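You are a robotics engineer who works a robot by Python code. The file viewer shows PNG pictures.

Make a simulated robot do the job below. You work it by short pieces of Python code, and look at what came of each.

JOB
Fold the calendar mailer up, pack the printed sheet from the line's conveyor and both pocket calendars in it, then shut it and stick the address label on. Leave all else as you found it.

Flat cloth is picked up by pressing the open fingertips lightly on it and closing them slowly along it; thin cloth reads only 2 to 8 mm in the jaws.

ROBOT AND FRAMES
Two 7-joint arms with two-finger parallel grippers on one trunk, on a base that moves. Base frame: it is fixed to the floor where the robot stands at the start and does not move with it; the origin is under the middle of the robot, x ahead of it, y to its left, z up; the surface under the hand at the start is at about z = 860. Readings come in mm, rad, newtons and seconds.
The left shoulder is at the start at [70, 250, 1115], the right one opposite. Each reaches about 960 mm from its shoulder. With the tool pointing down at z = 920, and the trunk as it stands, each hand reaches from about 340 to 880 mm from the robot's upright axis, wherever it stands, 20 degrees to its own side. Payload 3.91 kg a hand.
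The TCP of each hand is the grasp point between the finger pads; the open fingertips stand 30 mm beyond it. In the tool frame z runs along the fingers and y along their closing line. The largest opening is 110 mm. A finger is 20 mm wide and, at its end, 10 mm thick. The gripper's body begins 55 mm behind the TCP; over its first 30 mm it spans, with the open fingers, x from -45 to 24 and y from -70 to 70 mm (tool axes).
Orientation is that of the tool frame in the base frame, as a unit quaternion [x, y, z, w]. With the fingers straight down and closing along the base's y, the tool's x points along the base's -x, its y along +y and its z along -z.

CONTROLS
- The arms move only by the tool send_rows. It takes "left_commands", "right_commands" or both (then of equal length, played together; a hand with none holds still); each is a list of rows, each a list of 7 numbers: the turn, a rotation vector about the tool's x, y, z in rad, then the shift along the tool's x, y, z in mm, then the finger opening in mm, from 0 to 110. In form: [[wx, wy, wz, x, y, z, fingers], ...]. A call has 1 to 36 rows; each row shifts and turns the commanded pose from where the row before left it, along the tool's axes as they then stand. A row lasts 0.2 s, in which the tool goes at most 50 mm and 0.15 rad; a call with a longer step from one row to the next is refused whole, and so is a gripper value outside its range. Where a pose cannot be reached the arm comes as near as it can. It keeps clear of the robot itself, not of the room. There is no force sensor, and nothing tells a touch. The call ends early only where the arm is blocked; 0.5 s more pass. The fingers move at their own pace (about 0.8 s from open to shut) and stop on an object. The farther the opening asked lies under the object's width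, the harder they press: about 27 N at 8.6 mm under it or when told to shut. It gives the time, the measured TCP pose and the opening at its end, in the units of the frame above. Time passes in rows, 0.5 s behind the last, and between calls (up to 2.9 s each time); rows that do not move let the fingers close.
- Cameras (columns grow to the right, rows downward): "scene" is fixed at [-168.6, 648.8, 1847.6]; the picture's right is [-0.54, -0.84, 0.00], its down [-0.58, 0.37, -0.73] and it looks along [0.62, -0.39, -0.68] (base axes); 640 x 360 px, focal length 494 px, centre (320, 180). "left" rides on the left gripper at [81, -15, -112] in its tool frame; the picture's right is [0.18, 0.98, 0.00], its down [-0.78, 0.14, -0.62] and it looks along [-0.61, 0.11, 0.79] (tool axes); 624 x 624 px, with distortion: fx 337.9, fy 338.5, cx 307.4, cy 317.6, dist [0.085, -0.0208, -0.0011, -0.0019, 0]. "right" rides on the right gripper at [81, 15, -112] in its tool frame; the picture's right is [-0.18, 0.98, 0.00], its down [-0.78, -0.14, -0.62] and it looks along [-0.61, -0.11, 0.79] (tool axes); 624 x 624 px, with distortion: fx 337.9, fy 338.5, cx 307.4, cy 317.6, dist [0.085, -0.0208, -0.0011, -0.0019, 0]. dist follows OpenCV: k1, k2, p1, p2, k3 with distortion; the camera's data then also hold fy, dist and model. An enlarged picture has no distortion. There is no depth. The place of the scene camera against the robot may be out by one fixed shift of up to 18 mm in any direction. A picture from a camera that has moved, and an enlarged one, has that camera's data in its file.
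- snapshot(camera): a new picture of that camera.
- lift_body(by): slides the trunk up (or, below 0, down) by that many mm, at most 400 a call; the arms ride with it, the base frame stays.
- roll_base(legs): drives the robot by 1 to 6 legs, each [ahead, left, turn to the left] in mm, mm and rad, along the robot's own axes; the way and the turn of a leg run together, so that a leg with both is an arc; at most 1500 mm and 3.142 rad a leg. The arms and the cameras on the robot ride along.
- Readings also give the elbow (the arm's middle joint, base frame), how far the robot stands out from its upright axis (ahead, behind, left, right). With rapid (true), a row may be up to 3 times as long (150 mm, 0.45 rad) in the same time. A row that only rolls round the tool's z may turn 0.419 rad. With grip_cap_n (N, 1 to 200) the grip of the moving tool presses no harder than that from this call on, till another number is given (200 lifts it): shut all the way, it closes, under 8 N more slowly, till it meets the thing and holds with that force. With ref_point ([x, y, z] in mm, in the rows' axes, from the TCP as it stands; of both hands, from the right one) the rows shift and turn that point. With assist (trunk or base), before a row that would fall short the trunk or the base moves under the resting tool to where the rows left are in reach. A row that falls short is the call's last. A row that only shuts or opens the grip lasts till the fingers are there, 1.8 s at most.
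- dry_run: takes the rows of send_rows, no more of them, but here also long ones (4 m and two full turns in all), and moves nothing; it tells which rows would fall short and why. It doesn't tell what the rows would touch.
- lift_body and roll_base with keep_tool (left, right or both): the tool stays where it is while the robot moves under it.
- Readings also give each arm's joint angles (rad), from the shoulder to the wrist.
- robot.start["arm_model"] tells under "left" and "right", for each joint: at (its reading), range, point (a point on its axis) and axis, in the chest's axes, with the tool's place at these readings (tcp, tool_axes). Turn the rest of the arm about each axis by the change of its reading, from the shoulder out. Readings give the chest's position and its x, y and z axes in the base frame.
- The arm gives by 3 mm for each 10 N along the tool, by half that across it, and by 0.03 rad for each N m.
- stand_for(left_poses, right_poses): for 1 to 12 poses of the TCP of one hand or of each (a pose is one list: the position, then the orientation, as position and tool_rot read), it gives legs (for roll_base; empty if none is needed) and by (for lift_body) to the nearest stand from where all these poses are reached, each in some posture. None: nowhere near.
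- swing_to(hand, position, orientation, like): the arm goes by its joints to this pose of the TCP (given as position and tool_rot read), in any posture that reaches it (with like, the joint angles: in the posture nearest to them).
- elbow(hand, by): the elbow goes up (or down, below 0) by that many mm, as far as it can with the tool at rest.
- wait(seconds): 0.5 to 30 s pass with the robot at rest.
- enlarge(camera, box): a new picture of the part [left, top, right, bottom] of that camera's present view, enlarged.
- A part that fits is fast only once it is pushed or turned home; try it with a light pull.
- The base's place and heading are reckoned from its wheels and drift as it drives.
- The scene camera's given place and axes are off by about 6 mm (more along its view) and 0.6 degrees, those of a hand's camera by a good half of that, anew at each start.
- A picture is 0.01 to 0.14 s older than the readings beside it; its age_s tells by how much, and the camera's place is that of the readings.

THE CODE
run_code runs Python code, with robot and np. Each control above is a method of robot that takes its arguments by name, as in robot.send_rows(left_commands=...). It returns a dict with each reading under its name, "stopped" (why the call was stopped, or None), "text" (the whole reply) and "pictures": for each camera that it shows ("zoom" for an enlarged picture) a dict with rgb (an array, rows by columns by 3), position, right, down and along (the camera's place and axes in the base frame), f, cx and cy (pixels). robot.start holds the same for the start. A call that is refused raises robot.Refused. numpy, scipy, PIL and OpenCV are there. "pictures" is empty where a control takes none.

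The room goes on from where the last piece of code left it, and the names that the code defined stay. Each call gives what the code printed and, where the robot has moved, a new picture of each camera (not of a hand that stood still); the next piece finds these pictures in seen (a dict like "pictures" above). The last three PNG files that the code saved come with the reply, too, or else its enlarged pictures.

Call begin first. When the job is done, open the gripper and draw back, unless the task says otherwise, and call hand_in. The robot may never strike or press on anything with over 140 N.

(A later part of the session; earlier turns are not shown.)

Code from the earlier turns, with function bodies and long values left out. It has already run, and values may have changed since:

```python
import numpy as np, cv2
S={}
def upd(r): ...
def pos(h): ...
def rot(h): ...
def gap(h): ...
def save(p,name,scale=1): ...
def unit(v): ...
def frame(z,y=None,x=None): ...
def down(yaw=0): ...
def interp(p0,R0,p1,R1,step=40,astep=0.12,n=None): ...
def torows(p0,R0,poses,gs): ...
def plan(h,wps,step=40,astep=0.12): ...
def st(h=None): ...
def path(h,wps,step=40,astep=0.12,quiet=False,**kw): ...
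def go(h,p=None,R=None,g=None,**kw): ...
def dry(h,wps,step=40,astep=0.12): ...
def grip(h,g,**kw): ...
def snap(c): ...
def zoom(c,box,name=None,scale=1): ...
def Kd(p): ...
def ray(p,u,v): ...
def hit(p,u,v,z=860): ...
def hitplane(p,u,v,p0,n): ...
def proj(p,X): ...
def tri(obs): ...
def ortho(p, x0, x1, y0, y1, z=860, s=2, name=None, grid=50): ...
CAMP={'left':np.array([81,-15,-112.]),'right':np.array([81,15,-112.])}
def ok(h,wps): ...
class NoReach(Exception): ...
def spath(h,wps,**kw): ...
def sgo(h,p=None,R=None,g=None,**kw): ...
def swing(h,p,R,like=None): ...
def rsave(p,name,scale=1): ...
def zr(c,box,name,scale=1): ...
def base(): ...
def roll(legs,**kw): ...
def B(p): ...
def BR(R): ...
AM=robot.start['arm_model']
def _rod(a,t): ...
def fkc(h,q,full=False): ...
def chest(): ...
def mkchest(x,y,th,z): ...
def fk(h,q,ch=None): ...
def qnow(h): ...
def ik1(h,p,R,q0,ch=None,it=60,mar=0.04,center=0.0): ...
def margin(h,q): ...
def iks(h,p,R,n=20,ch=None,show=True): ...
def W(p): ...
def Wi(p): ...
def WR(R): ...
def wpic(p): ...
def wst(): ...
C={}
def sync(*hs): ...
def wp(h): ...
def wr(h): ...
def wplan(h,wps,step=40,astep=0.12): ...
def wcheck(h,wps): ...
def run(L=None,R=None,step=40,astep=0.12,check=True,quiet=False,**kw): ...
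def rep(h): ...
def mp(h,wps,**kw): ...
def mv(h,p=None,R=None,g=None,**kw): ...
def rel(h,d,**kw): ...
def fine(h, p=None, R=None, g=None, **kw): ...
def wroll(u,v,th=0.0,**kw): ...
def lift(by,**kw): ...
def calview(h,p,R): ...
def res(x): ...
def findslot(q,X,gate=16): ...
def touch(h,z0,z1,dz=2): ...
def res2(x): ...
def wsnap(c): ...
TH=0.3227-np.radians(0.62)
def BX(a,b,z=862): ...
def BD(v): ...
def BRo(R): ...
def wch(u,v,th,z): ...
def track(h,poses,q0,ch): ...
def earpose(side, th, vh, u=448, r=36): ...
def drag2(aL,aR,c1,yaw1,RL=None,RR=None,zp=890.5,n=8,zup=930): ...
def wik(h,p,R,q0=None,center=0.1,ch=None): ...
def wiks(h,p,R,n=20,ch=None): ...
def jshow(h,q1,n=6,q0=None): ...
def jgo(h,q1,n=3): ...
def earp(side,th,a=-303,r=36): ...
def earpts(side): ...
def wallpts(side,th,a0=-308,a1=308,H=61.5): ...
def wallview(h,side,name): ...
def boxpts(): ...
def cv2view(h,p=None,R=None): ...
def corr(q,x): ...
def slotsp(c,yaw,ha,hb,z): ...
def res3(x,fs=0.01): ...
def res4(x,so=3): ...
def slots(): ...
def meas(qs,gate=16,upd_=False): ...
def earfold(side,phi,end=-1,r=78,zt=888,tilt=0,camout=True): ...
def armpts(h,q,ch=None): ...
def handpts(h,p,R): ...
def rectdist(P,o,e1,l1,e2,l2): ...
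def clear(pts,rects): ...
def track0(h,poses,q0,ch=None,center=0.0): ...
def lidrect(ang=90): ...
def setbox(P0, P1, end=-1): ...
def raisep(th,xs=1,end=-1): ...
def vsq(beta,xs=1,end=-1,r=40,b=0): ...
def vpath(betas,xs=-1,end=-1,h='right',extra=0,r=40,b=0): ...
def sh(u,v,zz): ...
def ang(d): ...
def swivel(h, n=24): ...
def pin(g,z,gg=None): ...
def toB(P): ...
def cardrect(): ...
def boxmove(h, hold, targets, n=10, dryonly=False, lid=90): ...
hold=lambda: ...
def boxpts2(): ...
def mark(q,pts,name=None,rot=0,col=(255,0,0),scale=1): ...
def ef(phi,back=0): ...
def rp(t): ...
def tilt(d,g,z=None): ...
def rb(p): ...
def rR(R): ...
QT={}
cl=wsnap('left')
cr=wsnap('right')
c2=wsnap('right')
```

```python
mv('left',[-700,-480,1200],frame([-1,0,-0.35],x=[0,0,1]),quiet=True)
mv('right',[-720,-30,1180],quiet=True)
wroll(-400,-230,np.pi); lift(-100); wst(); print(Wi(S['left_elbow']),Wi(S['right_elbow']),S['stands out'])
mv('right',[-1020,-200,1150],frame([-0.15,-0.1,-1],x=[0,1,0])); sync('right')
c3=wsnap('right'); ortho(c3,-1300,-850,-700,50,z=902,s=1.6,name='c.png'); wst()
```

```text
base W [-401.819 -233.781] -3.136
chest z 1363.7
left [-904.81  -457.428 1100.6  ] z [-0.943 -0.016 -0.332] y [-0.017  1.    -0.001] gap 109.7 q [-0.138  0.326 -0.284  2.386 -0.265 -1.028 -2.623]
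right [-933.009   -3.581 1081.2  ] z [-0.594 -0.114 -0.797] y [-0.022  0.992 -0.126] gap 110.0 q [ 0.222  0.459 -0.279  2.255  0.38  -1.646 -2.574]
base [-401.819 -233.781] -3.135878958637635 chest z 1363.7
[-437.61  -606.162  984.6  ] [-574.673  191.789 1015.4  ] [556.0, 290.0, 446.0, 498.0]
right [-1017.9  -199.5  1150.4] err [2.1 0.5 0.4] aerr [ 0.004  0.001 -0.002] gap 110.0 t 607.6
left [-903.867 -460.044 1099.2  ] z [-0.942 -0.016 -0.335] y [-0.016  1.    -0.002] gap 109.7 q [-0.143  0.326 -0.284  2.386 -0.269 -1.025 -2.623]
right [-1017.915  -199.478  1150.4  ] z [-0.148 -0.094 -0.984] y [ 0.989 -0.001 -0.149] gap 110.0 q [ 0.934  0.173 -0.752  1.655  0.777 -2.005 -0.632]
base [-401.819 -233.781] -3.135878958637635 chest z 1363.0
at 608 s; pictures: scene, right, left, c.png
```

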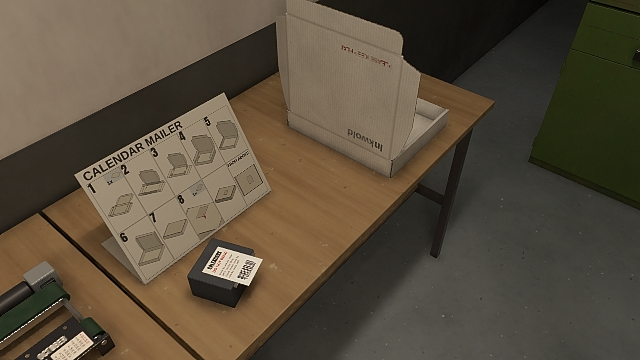

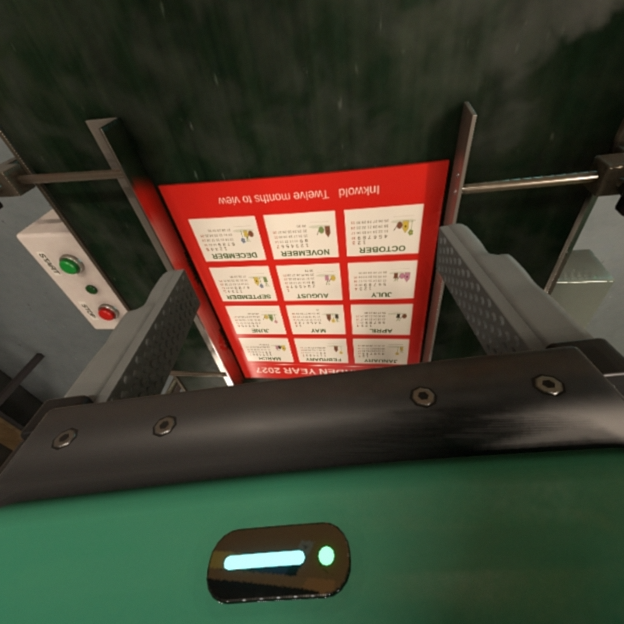

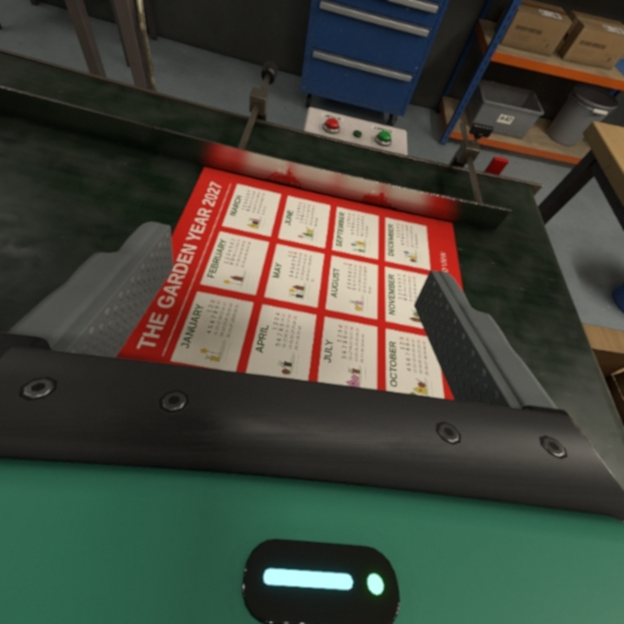

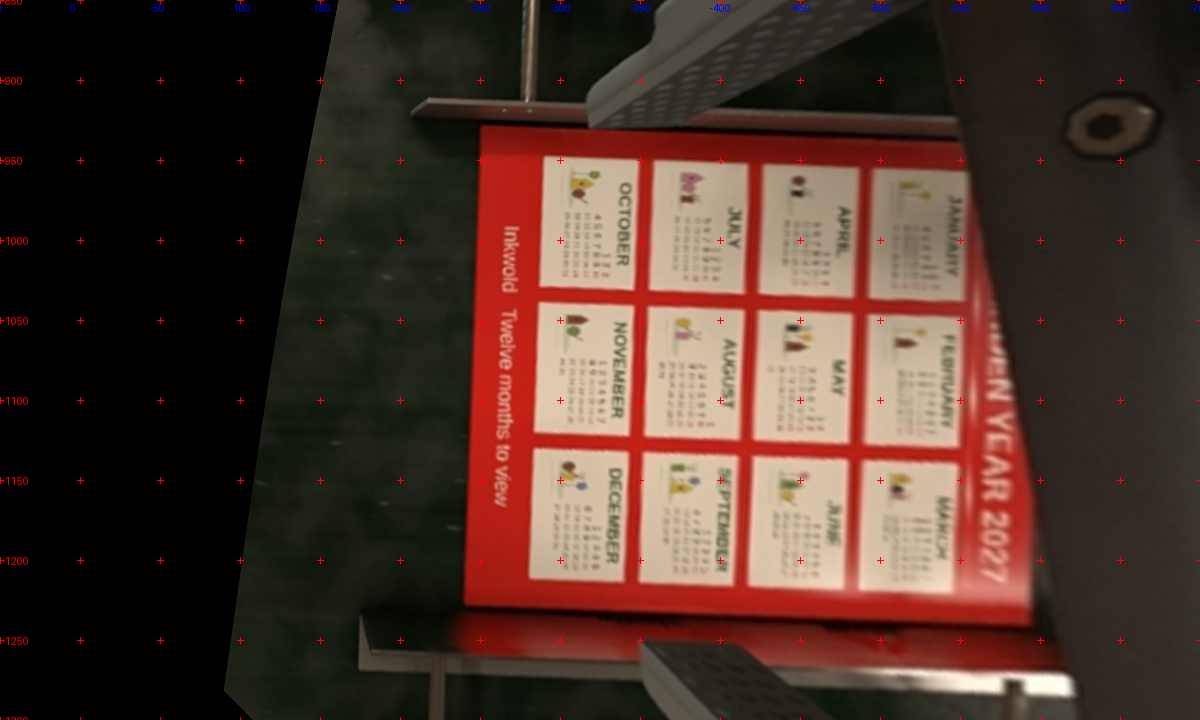

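```python
Rs=frame([0,0,-1],x=[0.036,1,0]); sd=unit([0.036,1,0])
mv('right',[-1070,-295,1000],Rs,70,quiet=True); sync('right')
fine('right',[-1070,-295,948],Rs)
def touch(h,z0,z1,dz=2,thr=2.0):
    out=[]
    for z in np.arange(z0,z1-0.1,-dz):
        p=C[h][0].copy(); p[2]=z; mv(h,p,quiet=True,check=False); e=wp(h)-C[h][0]; out.append((float(z),float(round(wp(h)[2],1)),float(round(e[2],1))))
        if len(out)>2 and e[2]-np.median([o[2] for o in out[:3]])>thr: break
    print(h,out)
touch('right',942,920)
p_a=wsnap('right')
mv('right',C['right'][0]+sd*40,step=8)
p_b=wsnap('right'); print(Wi(S['right_elbow']))
save(np.concatenate([p_a['rgb'][:400],p_b['rgb'][:400]],1),'a.png')
```

```text
right [-1071.2  -294.7   948.7] err [-1.2  0.3  0.7] aerr [ 0.004 -0.002  0.002] gap 69.9 t 611.1
right [(942.0, 941.7, -0.3), (940.0, 939.2, -0.8), (938.0, 939.4, 1.4), (936.0, 935.6, -0.4), (934.0, 933.0, -1.0), (932.0, 932.7, 0.7), (930.0, 932.6, 2.6)]
right [-1068.6  -257.3   933.3] err [-0.  -2.3  3.3] aerr [-0.006  0.001  0.004] gap 69.9 t 616.2
[-805.561    9.125 1141.5  ]
at 616 s; pictures: scene, right, a.png
```

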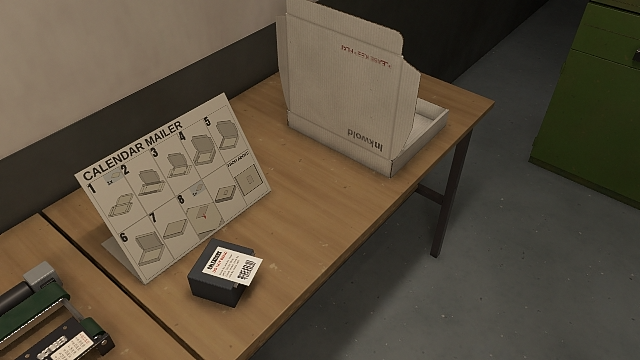

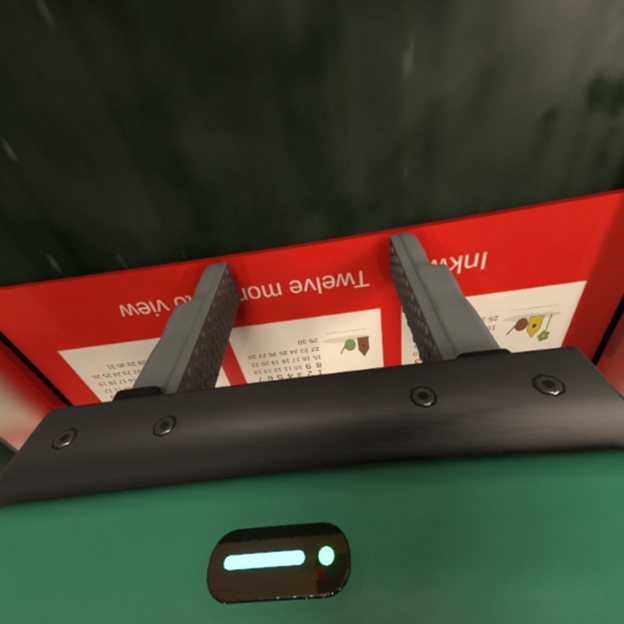

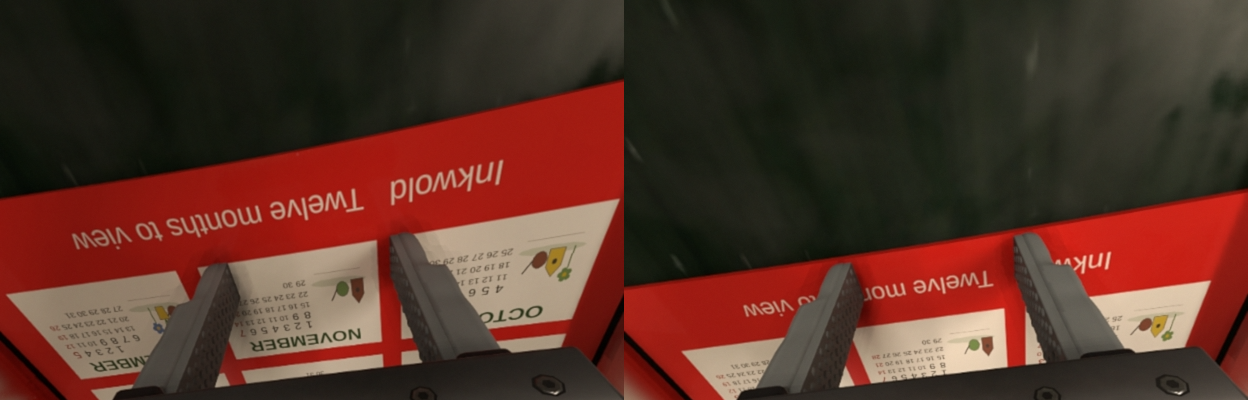

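```python
rel('right',[0,0,70],step=15,quiet=True); sync()
mv('right',[-930,-40,1080],frame([-0.3,0,-1],x=[0,1,0]),quiet=True); sync('right')
POST=np.array([-680,-790.])
def postclear(h,q): return min((round(np.linalg.norm(P[:2]-POST)-r-30),n) for P,r,n in armpts(h,q))
Rp=frame([0,0,-1],x=[-0.036,-1,0])
wps=[([-980,-540,1060],frame([-0.6,0,-0.8],x=[-0.6,-0.8,0]),70),([-1088,-625,1000],Rp)]
poses,_=wplan('left',wps); o=track0('left',poses,qnow('left'))
print(min(postclear('left',x[0]) for x in o),o[-1][0].round(2),Wi(fk('left',o[-1][0])[2][3]).round(),max(x[1] for x in o))
if min(postclear('left',x[0]) for x in o)[0]>25:
    mp('left',wps[:1]); print(postclear('left',qnow('left')),Wi(S['left_elbow']))
    if postclear('left',qnow('left'))[0]>40:
        mp('left',wps[1:]); sync('left'); print(postclear('left',qnow('left')),Wi(S['left_elbow']))
        c4=wsnap('left'); ortho(c4,-1300,-850,-750,-300,z=902.5,s=1.8,name='c.png')
wst()
```

```text
(174, 'upper') [ 0.73  0.09  0.26  1.2  -0.11 -1.92 -1.9 ] [-749. -523. 1082.] 0.020277803064154172
left [-980.  -537.1 1059.6] err [ 0.   2.9 -0.4] aerr [0.001 0.004 0.001] gap 69.7 t 622.8
(194, 'fore') [-576.695 -493.973  981.   ]
left [-1088.   -623.8   999.7] err [-0.   1.2 -0.3] aerr [-0.003 -0.002  0.004] gap 69.7 t 624.8
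(174, 'upper') [-749.026 -524.99  1073.1  ]
left [-1088.011  -623.841   999.7  ] z [ 0.002 -0.003 -1.   ] y [-0.999  0.032 -0.002] gap 69.7 q [ 0.714  0.091  0.251  1.23  -0.106 -1.939 -1.895]
right [-926.513  -40.138 1078.4  ] z [-0.287 -0.005 -0.958] y [ 0.958 -0.007 -0.287] gap 69.9 q [ 0.782  0.733 -0.923  2.121  0.838 -1.751 -0.506]
base [-401.819 -233.781] -3.135878958637635 chest z 1364.0
at 625 s; pictures: scene, right, left, c.png
```

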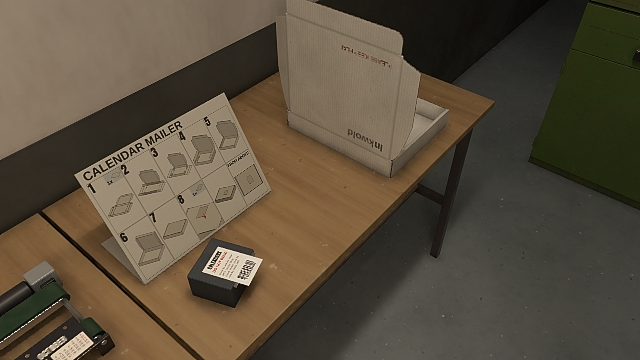

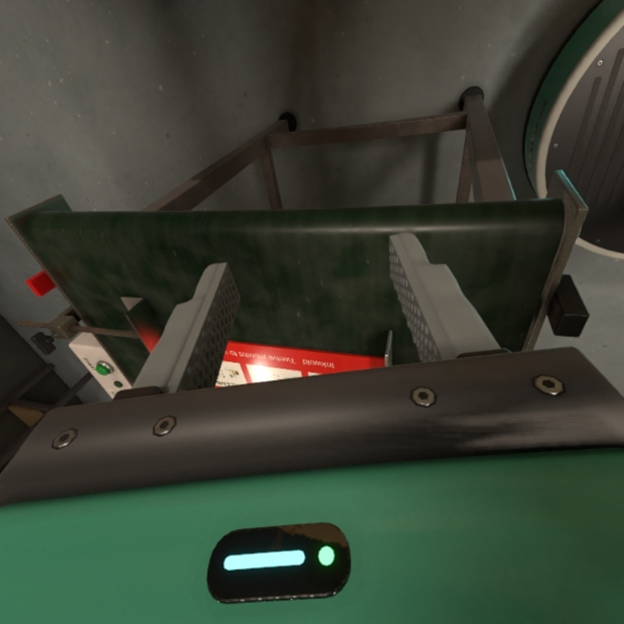

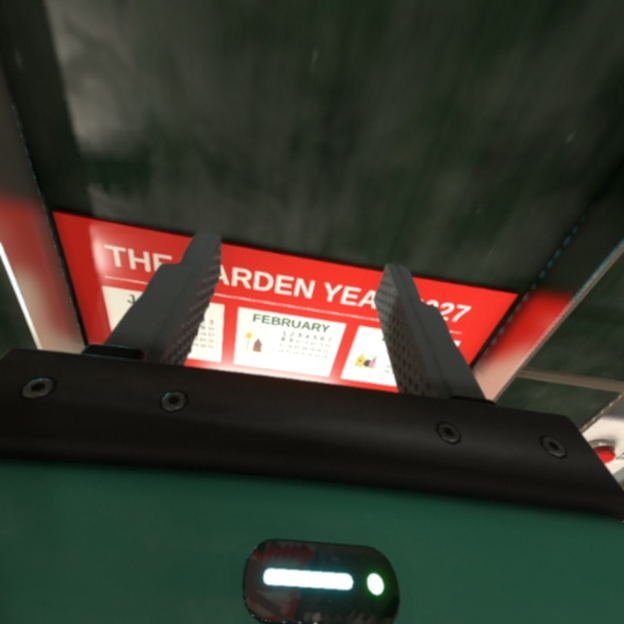

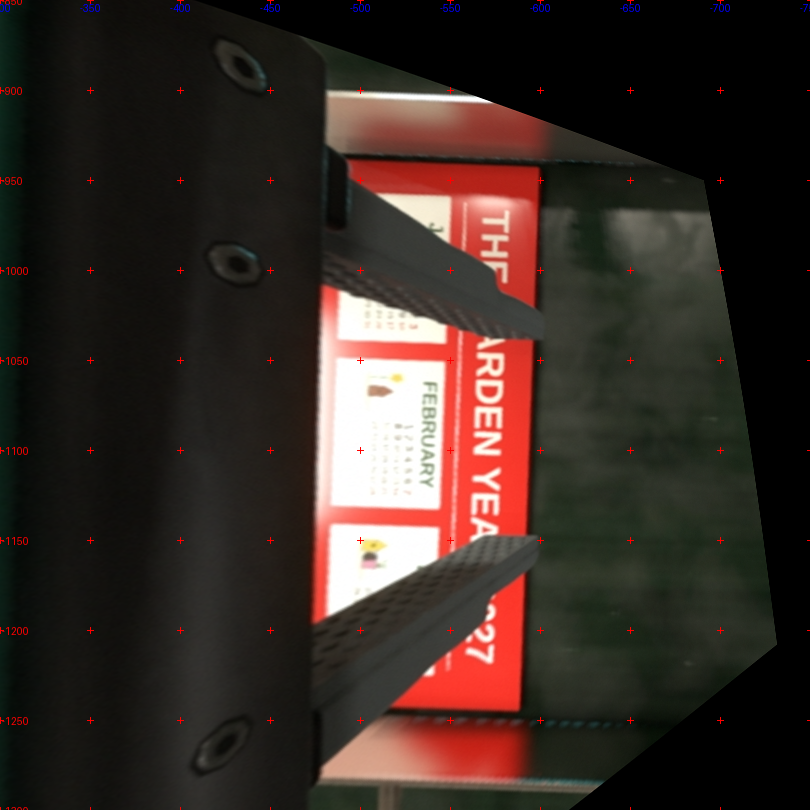

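```python
fine('left',[-1094,-622,946],Rp)
touch('left',940,920,dz=1.5,thr=1.3)
p_a=wsnap('left')
mv('left',C['left'][0]+sd*70,step=6)
p_b=wsnap('left')
save(np.concatenate([p_a['rgb'][:400],p_b['rgb'][:400]],1),'a.png'); print(Wi(S['left_elbow']))
```

```text
left [-1093.5  -622.    946.2] err [0.5 0.  0.2] aerr [0.005 0.003 0.005] gap 69.7 t 626.3
left [(940.0, 939.4, -0.6), (938.5, 938.7, 0.2), (937.0, 936.7, -0.3), (935.5, 935.4, -0.1), (934.0, 933.7, -0.3), (932.5, 932.3, -0.2), (931.0, 931.0, 0.0), (929.5, 931.4, 1.9)]
left [-1089.3  -552.1   930.3] err [ 2.2 -0.1  0.8] aerr [0.    0.003 0.001] gap 69.7 t 633.0
[-725.547 -481.496 1059.   ]
at 633 s; pictures: scene, left, a.png
```

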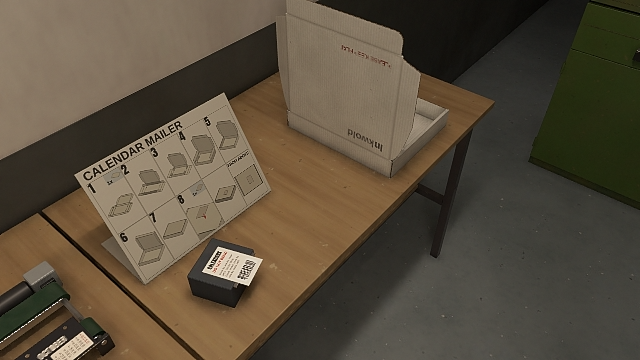

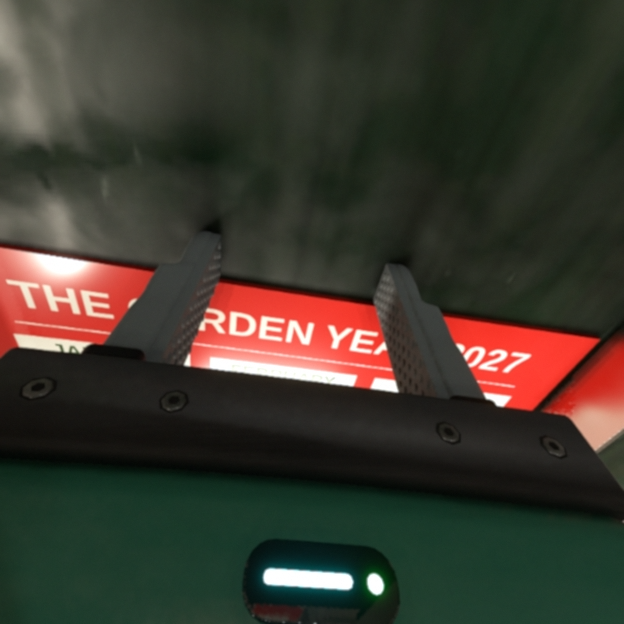

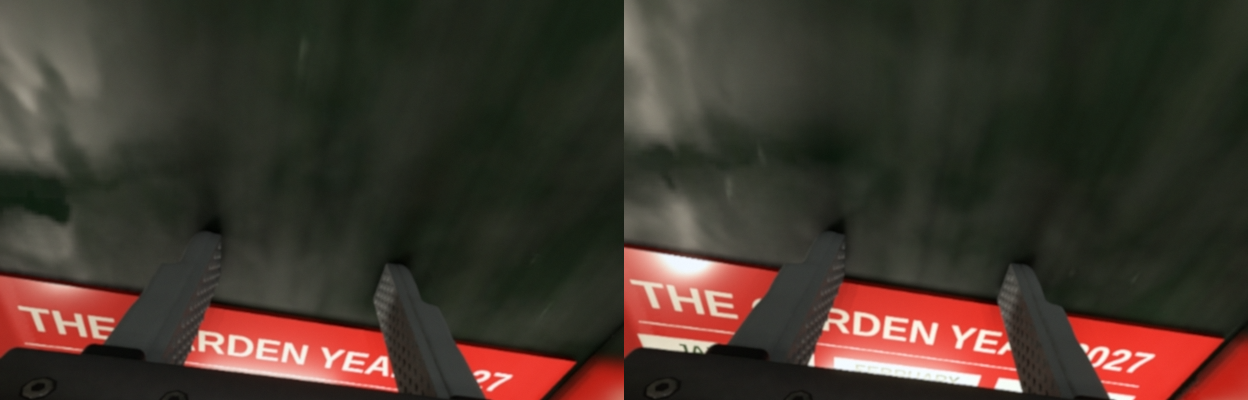

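```python
mv('left',C['left'][0]+sd*110,step=8)
c5=wsnap('left'); print(hit(c5,305,290,902.5))
mv('left',C['left'][0]+sd*97,step=8)
rel('left',[0,-12,0],step=6,quiet=True); rel('left',[0,0,90],step=15); sync()
mv('right',[-930,-70,1090],frame([-0.3,0,-1],x=[0,1,0]),110,quiet=True); sync('right')
c6=wsnap('right'); ortho(c6,-1280,-750,-300,180,z=902.5,s=2,name='c.png'); print(Wi(S['left_elbow']))
```

```text
left [-1087.6  -441.7   929.7] err [-0.1  0.4  0.2] aerr [ 0.     0.    -0.001] gap 69.7 t 636.1
[-1090.906  -433.721   902.5  ]
left [-1083.5  -345.4   929.5] err [ 0.6 -0.2  0. ] aerr [-0.002 -0.001  0.002] gap 69.7 t 639.1
left [-1083.8  -357.1  1021.2] err [0.3 0.1 1.7] aerr [0.002 0.004 0.004] gap 69.7 t 641.5
[-734.379 -390.916 1079.9  ]
at 643 s; pictures: scene, right, left, c.png
```

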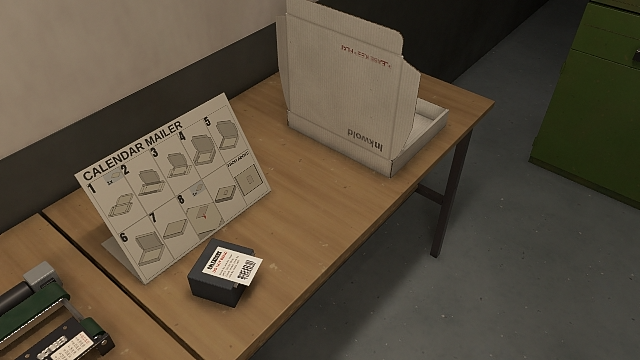

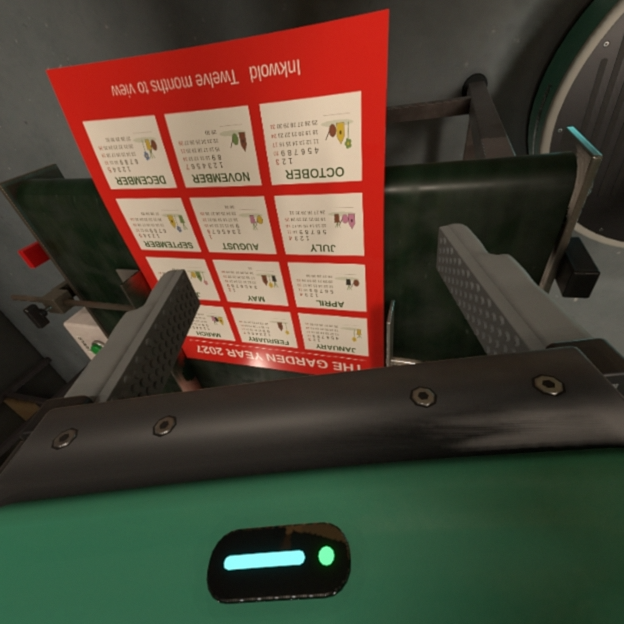

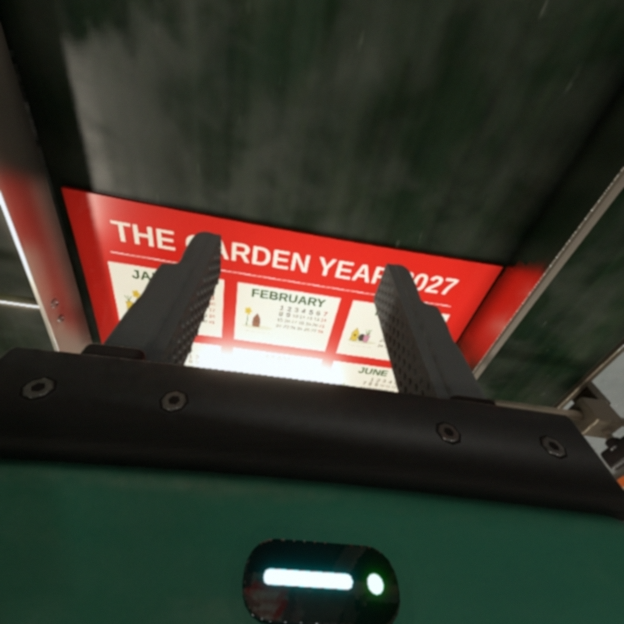

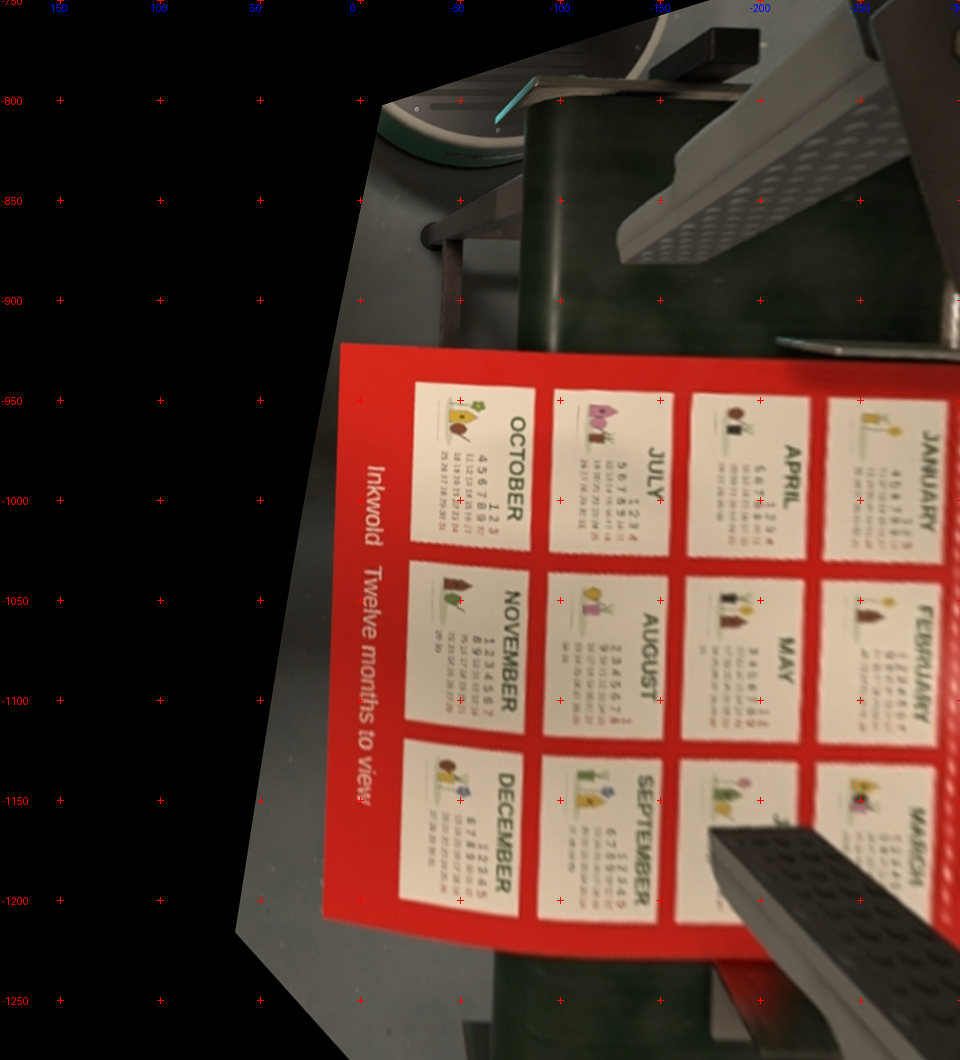

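```python
print('rear table corner',tri([(cl,561,105),(cr,375,31)]))
mp('left',[([-1000,-450,1120],frame([-0.6,0,-0.8],x=[-0.6,-0.8,0])),([-880,-500,1150],frame([-1,0,-0.45],x=[0,0,1]))],quiet=True); sync('left')
ez=np.array([0,0,1.]); eu=np.array([1.,0,0]); ev=np.array([0,1.,0])
REAR=[(np.array([-1700,122,905.]),eu,1400,ev,720),(np.array([-1150,165,945.]),eu,420,ev,200),(np.array([-1700,122,860.]),eu,1400,ez,45)]
CONV=[(np.array([-1370,-1000,905.]),eu,585,ev,917),(np.array([-1370,-83,835.]),eu,585,ez,70),(np.array([-790,-1000,835.]),ev,917,ez,70)]
Rg=frame([-1,0.036,0],x=[0,1,0])
wps=[([-880,-20,1020],frame([-0.6,0,-0.8],x=[0,1,0]),50),([-860,-8,950],frame([-0.95,0.03,-0.3],x=[0,1,0])),([-860,-12,895],Rg)]
poses,_=wplan('right',wps+[([-932,-10,892],Rg)]); o=track0('right',poses,qnow('right'))
print([(clear(armpts('right',x[0]),REAR),clear(armpts('right',x[0]),CONV)) for x in o[::2]+o[-1:]])
print(o[-1][0].round(2),Wi(fk('right',o[-1][0])[2][3]).round(),max(x[1] for x in o),wcheck('right',wps),Wi(S['right_elbow']))
```

```text
rear table corner (array([-1699.585,   177.092,   867.288]), [7.2, 7.2])
DRY: left hand would fall short: row 2 (row 2: joint 4 at its end (1 is at the shoulder); short by 8.0 mm and 0.052 rad; the last pose is in reach with the trunk moved by 50.0 mm; with assist the robot looks for a place from which the rows are in reach)
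Traceback (most recent call last):
  File "code111", line 3, in <module>
    mp('left',[([-1000,-450,1120],frame([-0.6,0,-0.8],x=[-0.6,-0.8,0])),([-880,-500,1150],frame([-1,0,-0.45],x=[0,0,1]))],quiet=True); sync('left')
    ~~^^^^^^^^^^^^^^^^^^^^^^^^^^^^^^^^^^^^^^^^^^^^^^^^^^^^^^^^^^^^^^^^^^^^^^^^^^^^^^^^^^^^^^^^^^^^^^^^^^^^^^^^^^^^^^^^^^^^^^^^^^^^^^^
NoReach
at 643 s; pictures: scene
```

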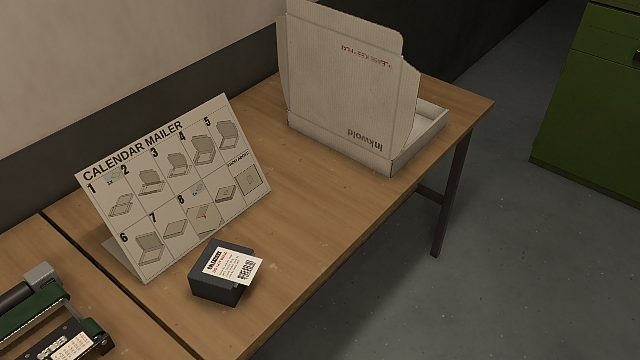

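```python
import inspect
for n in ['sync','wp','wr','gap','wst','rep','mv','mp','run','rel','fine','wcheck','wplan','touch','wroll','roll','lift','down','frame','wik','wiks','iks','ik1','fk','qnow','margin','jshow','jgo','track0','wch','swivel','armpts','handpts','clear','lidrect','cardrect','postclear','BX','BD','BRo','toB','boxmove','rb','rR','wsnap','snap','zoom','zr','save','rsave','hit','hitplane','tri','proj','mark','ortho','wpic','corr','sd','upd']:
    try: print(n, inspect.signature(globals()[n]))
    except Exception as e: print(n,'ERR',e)
wst()
for h in ['left','right']:
    print(h, np.round(wp(h),1), np.round(qnow(h),2))
    print(np.round(wr(h),3) if isinstance(wr(h),np.ndarray) else wr(h))
pr=wsnap('right'); save(pr,'r.png')
pl=wsnap('left'); save(pl,'l.png')
ps=snap('scene'); save(ps,'s.png')
```

```text
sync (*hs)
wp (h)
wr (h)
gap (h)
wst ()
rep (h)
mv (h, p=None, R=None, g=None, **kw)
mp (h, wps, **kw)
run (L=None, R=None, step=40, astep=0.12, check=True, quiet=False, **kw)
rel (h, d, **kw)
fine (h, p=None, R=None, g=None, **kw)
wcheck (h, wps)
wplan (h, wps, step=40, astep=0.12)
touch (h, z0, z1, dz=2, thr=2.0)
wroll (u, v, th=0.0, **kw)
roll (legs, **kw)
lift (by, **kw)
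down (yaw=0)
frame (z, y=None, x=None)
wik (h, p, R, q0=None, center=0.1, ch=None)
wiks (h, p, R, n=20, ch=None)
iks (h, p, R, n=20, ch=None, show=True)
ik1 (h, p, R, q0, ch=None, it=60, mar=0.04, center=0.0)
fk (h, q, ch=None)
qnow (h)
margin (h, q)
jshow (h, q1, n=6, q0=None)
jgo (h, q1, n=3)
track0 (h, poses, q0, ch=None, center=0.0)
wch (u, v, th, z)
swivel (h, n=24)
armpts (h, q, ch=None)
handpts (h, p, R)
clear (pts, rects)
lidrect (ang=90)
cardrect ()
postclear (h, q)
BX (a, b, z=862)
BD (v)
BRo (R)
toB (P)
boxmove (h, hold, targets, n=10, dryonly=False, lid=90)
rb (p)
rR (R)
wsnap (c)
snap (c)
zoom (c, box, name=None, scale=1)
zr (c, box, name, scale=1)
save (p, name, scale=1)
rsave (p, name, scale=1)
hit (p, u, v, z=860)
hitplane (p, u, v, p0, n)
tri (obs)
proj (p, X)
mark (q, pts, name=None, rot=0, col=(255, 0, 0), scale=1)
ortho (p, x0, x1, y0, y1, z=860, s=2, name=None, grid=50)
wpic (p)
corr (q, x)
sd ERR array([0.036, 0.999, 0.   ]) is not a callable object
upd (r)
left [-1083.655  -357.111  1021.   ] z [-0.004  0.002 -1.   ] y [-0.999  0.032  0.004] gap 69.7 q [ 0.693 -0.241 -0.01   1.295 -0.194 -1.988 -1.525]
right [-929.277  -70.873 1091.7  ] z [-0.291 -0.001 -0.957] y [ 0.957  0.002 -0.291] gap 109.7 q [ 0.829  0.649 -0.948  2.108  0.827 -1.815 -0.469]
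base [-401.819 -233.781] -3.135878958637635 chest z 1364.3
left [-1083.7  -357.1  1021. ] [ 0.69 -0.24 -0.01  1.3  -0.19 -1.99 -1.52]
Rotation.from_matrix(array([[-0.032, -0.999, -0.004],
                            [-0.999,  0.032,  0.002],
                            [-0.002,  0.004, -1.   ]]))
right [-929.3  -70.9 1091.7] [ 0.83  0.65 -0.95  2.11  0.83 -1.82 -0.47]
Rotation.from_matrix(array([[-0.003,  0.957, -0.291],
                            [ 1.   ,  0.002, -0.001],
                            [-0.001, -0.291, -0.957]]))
at 643 s; pictures: r.png, l.png, s.png
```

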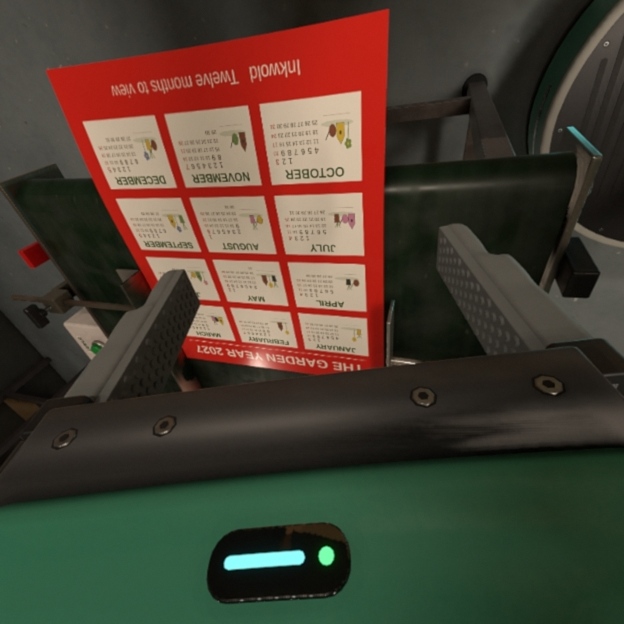

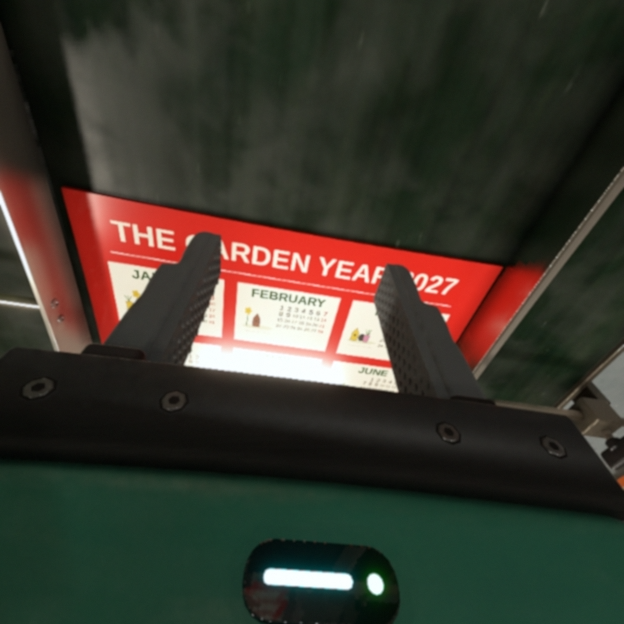

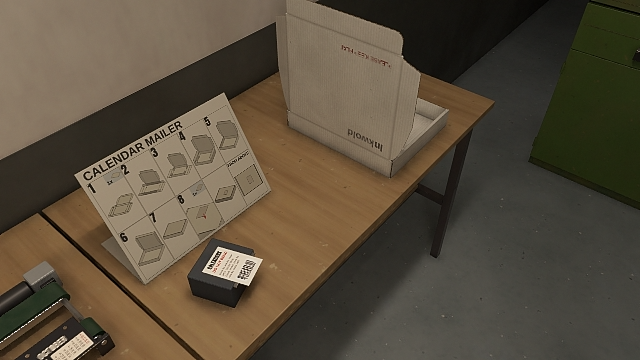

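```python
import types
def names(co):
    s=set(co.co_names)
    for c in co.co_consts:
        if isinstance(c,types.CodeType): s|=names(c)
    return s
for n,f in list(globals().items()):
    if isinstance(f,types.FunctionType):
        g=[x for x in names(f.__code__) if x in globals() and x not in('np','robot','Rot')]
        bad=[(x,type(globals()[x]).__name__) for x in g if not isinstance(globals()[x],(types.FunctionType,types.ModuleType,type))]
        print(n,bad)
```

```text
save []
upd [('S', 'dict')]
pos [('S', 'dict')]
rot [('S', 'dict')]
gap [('S', 'dict')]
unit []
frame []
down []
interp []
torows []
plan [('G', 'dict')]
st [('S', 'dict')]
path [('G', 'dict'), ('S', 'dict')]
go []
dry [('G', 'dict')]
grip [('G', 'dict')]
snap []
zoom []
Kd []
ray []
hit []
hitplane []
proj []
tri []
ortho []
rsave []
zr []
ok [('G', 'dict')]
spath []
sgo []
swing []
base [('S', 'dict')]
roll [('S', 'dict')]
B []
BR []
least_squares []
_rod []
fkc [('AM', 'dict'), ('_PT', 'dict'), ('_AX', 'dict')]
chest [('S', 'dict')]
mkchest []
fk []
qnow [('S', 'dict')]
ik1 [('AM', 'dict'), ('r_', 'ndarray')]
margin [('AM', 'dict')]
iks [('AM', 'dict')]
jshow []
jgo []
W [('RW', 'Rotation')]
Wi [('RW', 'Rotation')]
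WR [('RW', 'Rotation')]
wpic []
wsnap [('XC', 'dict')]
wst [('S', 'dict'), ('TH', 'float64')]
sync [('C', 'dict'), ('RW', 'Rotation')]
wp []
wr [('RW', 'Rotation')]
wplan [('C', 'dict'), ('G', 'dict')]
wcheck [('C', 'dict'), ('G', 'dict')]
run [('C', 'dict'), ('G', 'dict')]
rep [('S', 'dict'), ('C', 'dict')]
mp []
mv []
rel [('C', 'dict')]
fine [('C', 'dict')]
wroll [('TH', 'float64')]
lift [('S', 'dict')]
calview [('CAL', 'dict')]
findslot []
corr []
res [('CAL', 'dict'), ('OB', 'list')]
touch [('C', 'dict')]
res2 [('r_', 'ndarray')]
BX [('BOX', 'dict')]
BD [('BOX', 'dict')]
BRo [('BOX', 'dict')]
wch [('TH', 'float64')]
track []
earpose []
drag2 [('r_', 'ndarray'), ('BOX', 'dict')]
wik []
wiks []
earp []
mark []
earpts []
slots []
meas []
wallpts []
wallview []
earfold []
tilt [('R0', 'Rotation'), ('piv', 'ndarray'), ('inw', 'ndarray')]
boxpts [('r_', 'ndarray')]
cv2view [('CAL2', 'dict')]
slotsp [('r_', 'ndarray')]
res3 [('ALL', 'list')]
res4 [('ALL', 'list')]
ef []
armpts [('RW', 'Rotation')]
handpts [('CAMP', 'dict')]
rectdist []
clear []
track0 []
lidrect []
setbox [('BOX', 'dict')]
raisep [('AC', 'float')]
vsq [('AC', 'float')]
vpath [('G', 'dict')]
sh [('z', 'dict')]
ang []
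swivel [('r_', 'ndarray')]
pin [('ao', 'ndarray'), ('R', 'Rotation')]
toB [('BOX', 'dict')]
cardrect []
boxmove [('BOX', 'dict'), ('r_', 'ndarray')]
hold []
boxpts2 [('r_', 'ndarray')]
rp [('BB', 'int')]
rb []
rR [('RW', 'Rotation')]
postclear [('POST', 'ndarray')]
names []
at 643 s; pictures: none, as the robot has not moved
```

```python
print(QT)
for h in ['left','right']:
    o=fk(h,QT[h]); print(h,[np.round(x,2) if isinstance(x,np.ndarray) else x for x in o])
print(chest())
print(AM['right'].keys() if isinstance(AM['right'],dict) else type(AM['right']))
print(AM['right'])
print(armpts('right',qnow('right')).round(0))
print(CAMP)
import time
for sx in (1,-1):
    al=np.radians(45)
    R=frame([-0.036*np.cos(al),-np.cos(al),-np.sin(al)],x=[sx,-0.036*sx,0])
    print('sx',sx)
    s=wiks('right',np.array([-1072,-19,921.]),R)
```

```text
{'left': array([-0.074,  0.419, -0.288,  2.12 , -0.24 , -0.807, -2.497]), 'right': array([-0.071,  0.414, -0.292,  2.123, -0.247, -0.815, -2.501])}
left [array([-768.67, -757.49, 1034.28]), Rotation.from_matrix(array([[-0.314, -0.311, -0.897],
                            [-0.103,  0.95 , -0.293],
                            [ 0.944,  0.   , -0.33 ]])), array([[-325.1 , -530.73, 1365.09],
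       [-301.56, -602.57, 1365.27],
       [-278.54, -646.69, 1256.02],
       [-244.69, -750.58,  997.54],
       [-362.57, -739.52, 1017.43],
       [-598.18, -701.77, 1096.99],
       [-647.54, -717.89, 1078.83]])]
right [array([-924.09, -282.3 , 1034.38]), Rotation.from_matrix(array([[-0.314, -0.311, -0.897],
                            [-0.103,  0.95 , -0.293],
                            [ 0.944,  0.   , -0.33 ]])), array([[-433.64, -199.27, 1364.18],
       [-457.18, -127.43, 1363.99],
       [-464.75,  -79.4 , 1254.33],
       [-498.67,   21.97,  994.7 ],
       [-586.81,  -56.85, 1015.56],
       [-753.62, -226.57, 1097.11],
       [-802.95, -242.72, 1078.93]])]
(array([-316.5, -346.2, 1364.3]), array([[-0.95 ,  0.311, -0.004],
       [-0.311, -0.95 , -0.   ],
       [-0.004,  0.001,  1.   ]]))
dict_keys(['at', 'range', 'point', 'axis', 'slides', 'tcp', 'tool_axes'])
{'at': [1.74882, 0.25709, -1.31615, 1.1952, -1.51756, 1.90922, -2.17259], 'range': [[-1.15192, 2.96706], [-0.40143, 2.56563], [-2.56563, 2.56563], [0.03491, 2.51327], [-2.86234, 2.86234], [-2.00713, 2.00713], [-3.00197, 3.00197]], 'point': [[65.6, -176.1, 0.3], [65.6, -251.7, 0.2], [179.7, -282.2, 21.2], [450.0, -334.8, 76.0], [529.2, -254.4, 117.0], [662.9, -58.9, 201.8], [663.3, -58.8, 146.8]], 'axis': [[0.0, -1.0, -0.0015], [0.181, 0.0015, -0.9835], [0.9512, -0.2545, 0.1746], [-0.2381, -0.245, 0.9398], [0.5316, 0.7769, 0.3373], [-0.8243, 0.5661, -0.0047], [0.007, 0.002, -1.0]], 'slides': [False, False, False, False, False, False, False], 'tcp': [664.2, -58.5, 11.8], 'tool_axes': [[-1.0, 0.0, -0.007], [0.0, 1.0, 0.002], [0.007, 0.002, -1.0]]}
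Traceback (most recent call last):
  File "code114", line 7, in <module>
    print(armpts('right',qnow('right')).round(0))
          ^^^^^^^^^^^^^^^^^^^^^^^^^^^^^^^^^^^
AttributeError: 'list' object has no attribute 'round'. Did you mean: 'count'?
at 643 s; pictures: none, as the robot has not moved
```

```python
ap=armpts('right',qnow('right'))
print(len(ap),ap[0],ap[-1])
hp=handpts('right',wp('right'),wr('right')); print(len(hp),hp[0],hp[-1])
print(CAMP)
for sx in (1,-1):
    al=np.radians(45)
    R=frame([-0.036*np.cos(al),-np.cos(al),-np.sin(al)],x=[sx,-0.036*sx,0])
    print('sx',sx)
    s=wiks('right',np.array([-1072,-19,921.]),R)
    print(type(s),s[:1])
```

```text
36 (array([-549.57 ,   87.153, 1299.845]), 70, 'upper') (array([-876.256,   18.389, 1208.209]), 30, 'cam')
20 (array([-879.877,  -70.626, 1254.364]), 42, 'wrist') (array([-879.137,   18.344, 1205.93 ]), 30, 'cam')
{'left': array([  81.,  -15., -112.]), 'right': array([  81.,   15., -112.])}
sx 1
[ 0.69  0.52 -0.7   1.11  1.55 -1.28  0.17] m 0.72 elbow [-711.  206. 1100.] wrist [-1067.   115.  1055.]
[ 0.59  0.36 -0.34  1.11  1.26 -1.48  0.14] m 0.53 elbow [-699.  154. 1061.] wrist [-1067.   115.  1055.]
[ 1.46 -0.24  2.36  1.11  1.8   1.43  2.13] m 0.17 elbow [-862.  -62. 1307.] wrist [-1067.   115.  1055.]
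[ 1.36  0.62 -2.12  1.11 -0.35  0.77  2.91] m 0.10 elbow [-801.  236. 1283.] wrist [-1067.   115.  1055.]
[ 0.69  0.53 -0.72  1.12 -1.57  1.27 -2.96] m 0.04 elbow [-711.  209. 1103.] wrist [-1067.   115.  1056.]
[ 0.94 -0.36  1.27  1.11  2.74  1.86  2.49] m 0.04 elbow [-784. -107. 1143.] wrist [-1067.   115.  1055.]
<class 'list'> [array([ 0.686,  0.522, -0.696,  1.112,  1.554, -1.285,  0.173])]
sx -1
[ 0.89  0.65 -1.17  1.11 -1.22  1.06  0.13] m 0.95 elbow [-736.  244. 1162.] wrist [-1067.   115.  1055.]
[ 1.44 -0.26  2.29  1.11  1.86  1.46 -1.  ] m 0.14 elbow [-859.  -71. 1299.] wrist [-1067.   115.  1055.]
[ 0.69 -0.21  0.71  1.11  0.16 -1.9   2.81] m 0.11 elbow [-737.  -52. 1070.] wrist [-1067.   115.  1055.]
[ 0.69  0.53 -0.72  1.12  1.57 -1.27 -2.96] m 0.04 elbow [-711.  209. 1103.] wrist [-1066.   115.  1056.]
<class 'list'> [array([ 0.889,  0.648, -1.17 ,  1.112, -1.22 ,  1.061,  0.132])]
at 643 s; pictures: none, as the robot has not moved
```

```python
sync('left','right')
Rv=frame([0,0.55,-0.83],x=[0,0.83,0.55])
mv('right',np.array([-960,20,1110.]),Rv)
pa=wsnap('right'); save(pa,'a.png')
mv('right',np.array([-1080,20,1110.]),Rv)
pb=wsnap('right'); save(pb,'b.png')
```

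```text
right [-959.4   20.5 1107.2] err [ 0.6  0.5 -2.8] aerr [ 0.003 -0.001  0.001] gap 109.7 t 644.8
right [-1080.5    20.4  1108.2] err [-0.5  0.4 -1.8] aerr [ 0.003 -0.001  0.001] gap 109.7 t 646.1
at 646 s; pictures: scene, right, a.png, b.png
```

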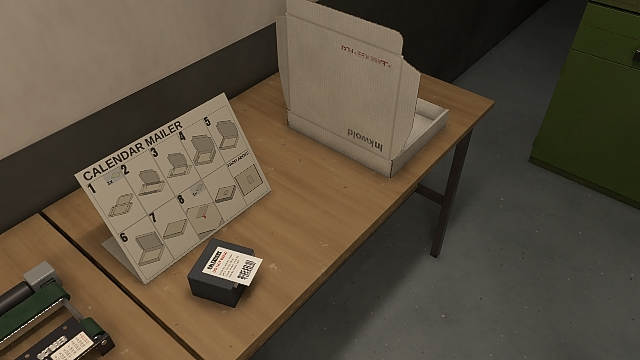

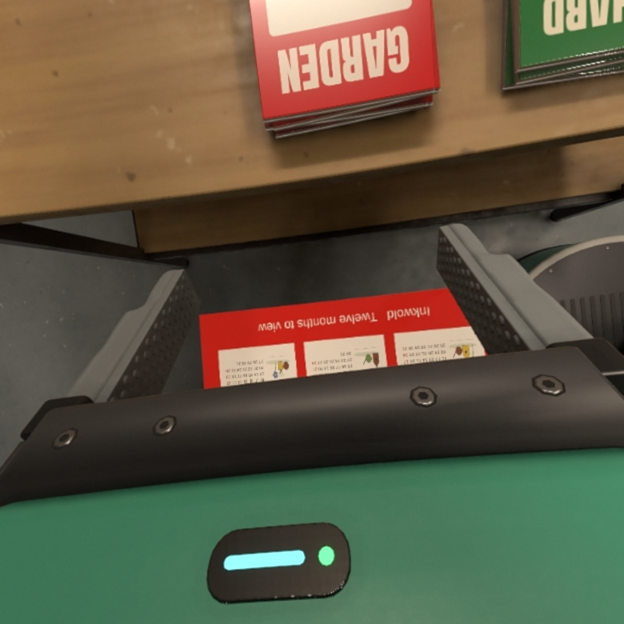

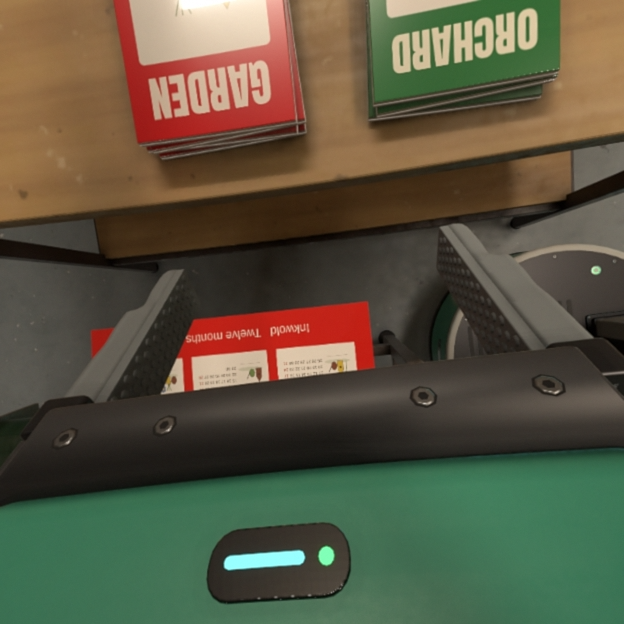

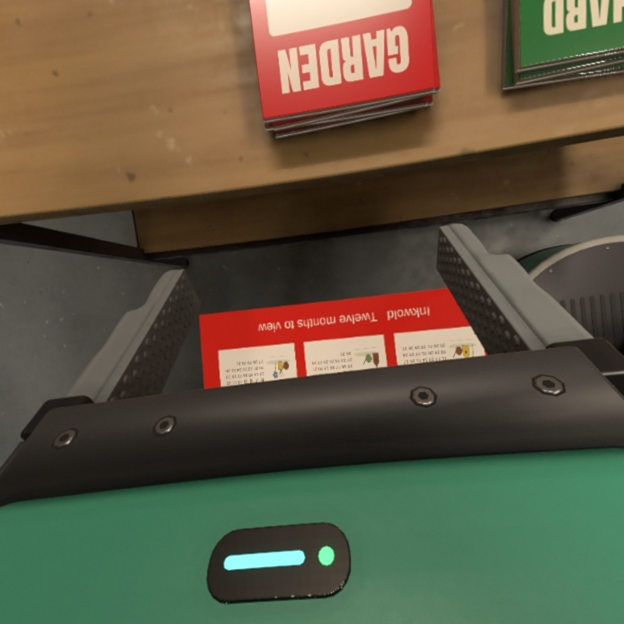

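```python
def T2(a,b):
    o=tri([(pa,)+a,(pb,)+b]); return o
for n,a,b in [('garden top L',(138,144),(263,120)),('garden top R',(304,120),(439,88)),('garden bot L',(162,160),(274,139)),('orch bot L',(369,121),(503,91)),('spot',(22,194),(131,178))]:
    try: print(n,T2(a,b))
    except Exception as e: print(n,e)
for px in [(50,217),(300,186),(560,148)]:
    print('edge',hit(pb,*px,z=860).round(0),hit(pa,*px,z=860).round(0))
print('sheet', hit(pb,200,314,z=888).round(1),hit(pb,450,289,z=888).round(1),hit(pa,91,330,z=888).round(1),hit(pa,368,302,z=888).round(1))
print(T2((91,330),(200,314)), T2((368,302),(450,289)))
print(tri([(pr,48,69),(pb,200,314)]),tri([(pr,389,9),(pa,368,302)]))
```

```text
garden top L (array([-1116.109,   184.805,   916.558]), [0.6, 0.6])
garden top R (array([-959.995,  183.025,  908.568]), [1.1, 1.1])
garden bot L (array([-1113.508,   183.853,   879.932]), [0.5, 0.5])
orch bot L (array([-899.566,  178.863,  888.351]), [0.3, 0.3])
spot (array([-1269.17 ,   170.981,   881.591]), [0.3, 0.3])
edge [-1383.   152.   860.] [-1263.   151.   860.]
edge [-1095.   142.   860.] [-976.  141.  860.]
edge [-839.  129.  860.] [-721.  128.  860.]
sheet [-1218.9    20.    888. ] [-960.7    9.4  888. ] [-1220.8    18.8   888. ] [-921.3    8.   888. ]
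(array([-1216.575,    19.479,   893.334]), [0.6, 0.6]) (array([-909.363,    1.474,  718.49 ]), [1.2, 1.2])
(array([-1217.532,    19.767,   891.212]), [0.3, 0.3]) (array([-921.817,    9.019,  897.689]), [0.6, 0.6])
at 646 s; pictures: none, as the robot has not moved
```

```python
SD=np.array([0.036,0.999,0]); SD/=np.linalg.norm(SD); SX=np.array([SD[1],-SD[0],0]); E0=np.array([-1070,14.4,0]); UP=np.array([0,0,1.])
def fpose(ds,z,al,g):
    al=np.radians(al)
    zt=-SD*np.cos(al)-UP*np.sin(al); d=SD*np.sin(al)-UP*np.cos(al)
    F=E0+SD*ds+UP*z
    return (F-30*zt-g/2*d, frame(zt,x=SX), g)
Rm=frame([0,0,-1],x=[0.7,0.7,0])
wps=[(np.array([-1070,10,1080.]),Rm,90),fpose(16,990,75,90),fpose(16,980,55,90)]
mp('right',wps)
print(np.round(qnow('right'),2))
for p_,r_,n_ in armpts('right',qnow('right'))[::3]: print(p_.round(0),r_,n_)
```

```text
right [-1071.6    12.7  1028.2] err [-1.5  2.  -2.2] aerr [-0.    -0.002 -0.002] gap 89.9 t 650.5
[ 1.16  0.82 -1.36  1.37  1.87 -1.12  0.42]
[-555.  103. 1326.] 70 upper
[-668.  219. 1279.] 70 upper
[-742.  297. 1247.] 62.0 fore
[-849.  238. 1226.] 57.333333333333336 fore
[-956.  180. 1206.] 52.66666666666667 fore
[-1063.   122.  1186.] 48.0 fore
[-1065.    79.  1125.] 42 wrist
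[-1099.    69.  1074.] 13 body
[-1099.    50.  1116.] 13 body
[-1052.    98.  1052.] 13 body
[-1053.    80.  1093.] 13 body
[-1056.     4.  1119.] 13 body
at 650 s; pictures: scene, right
```

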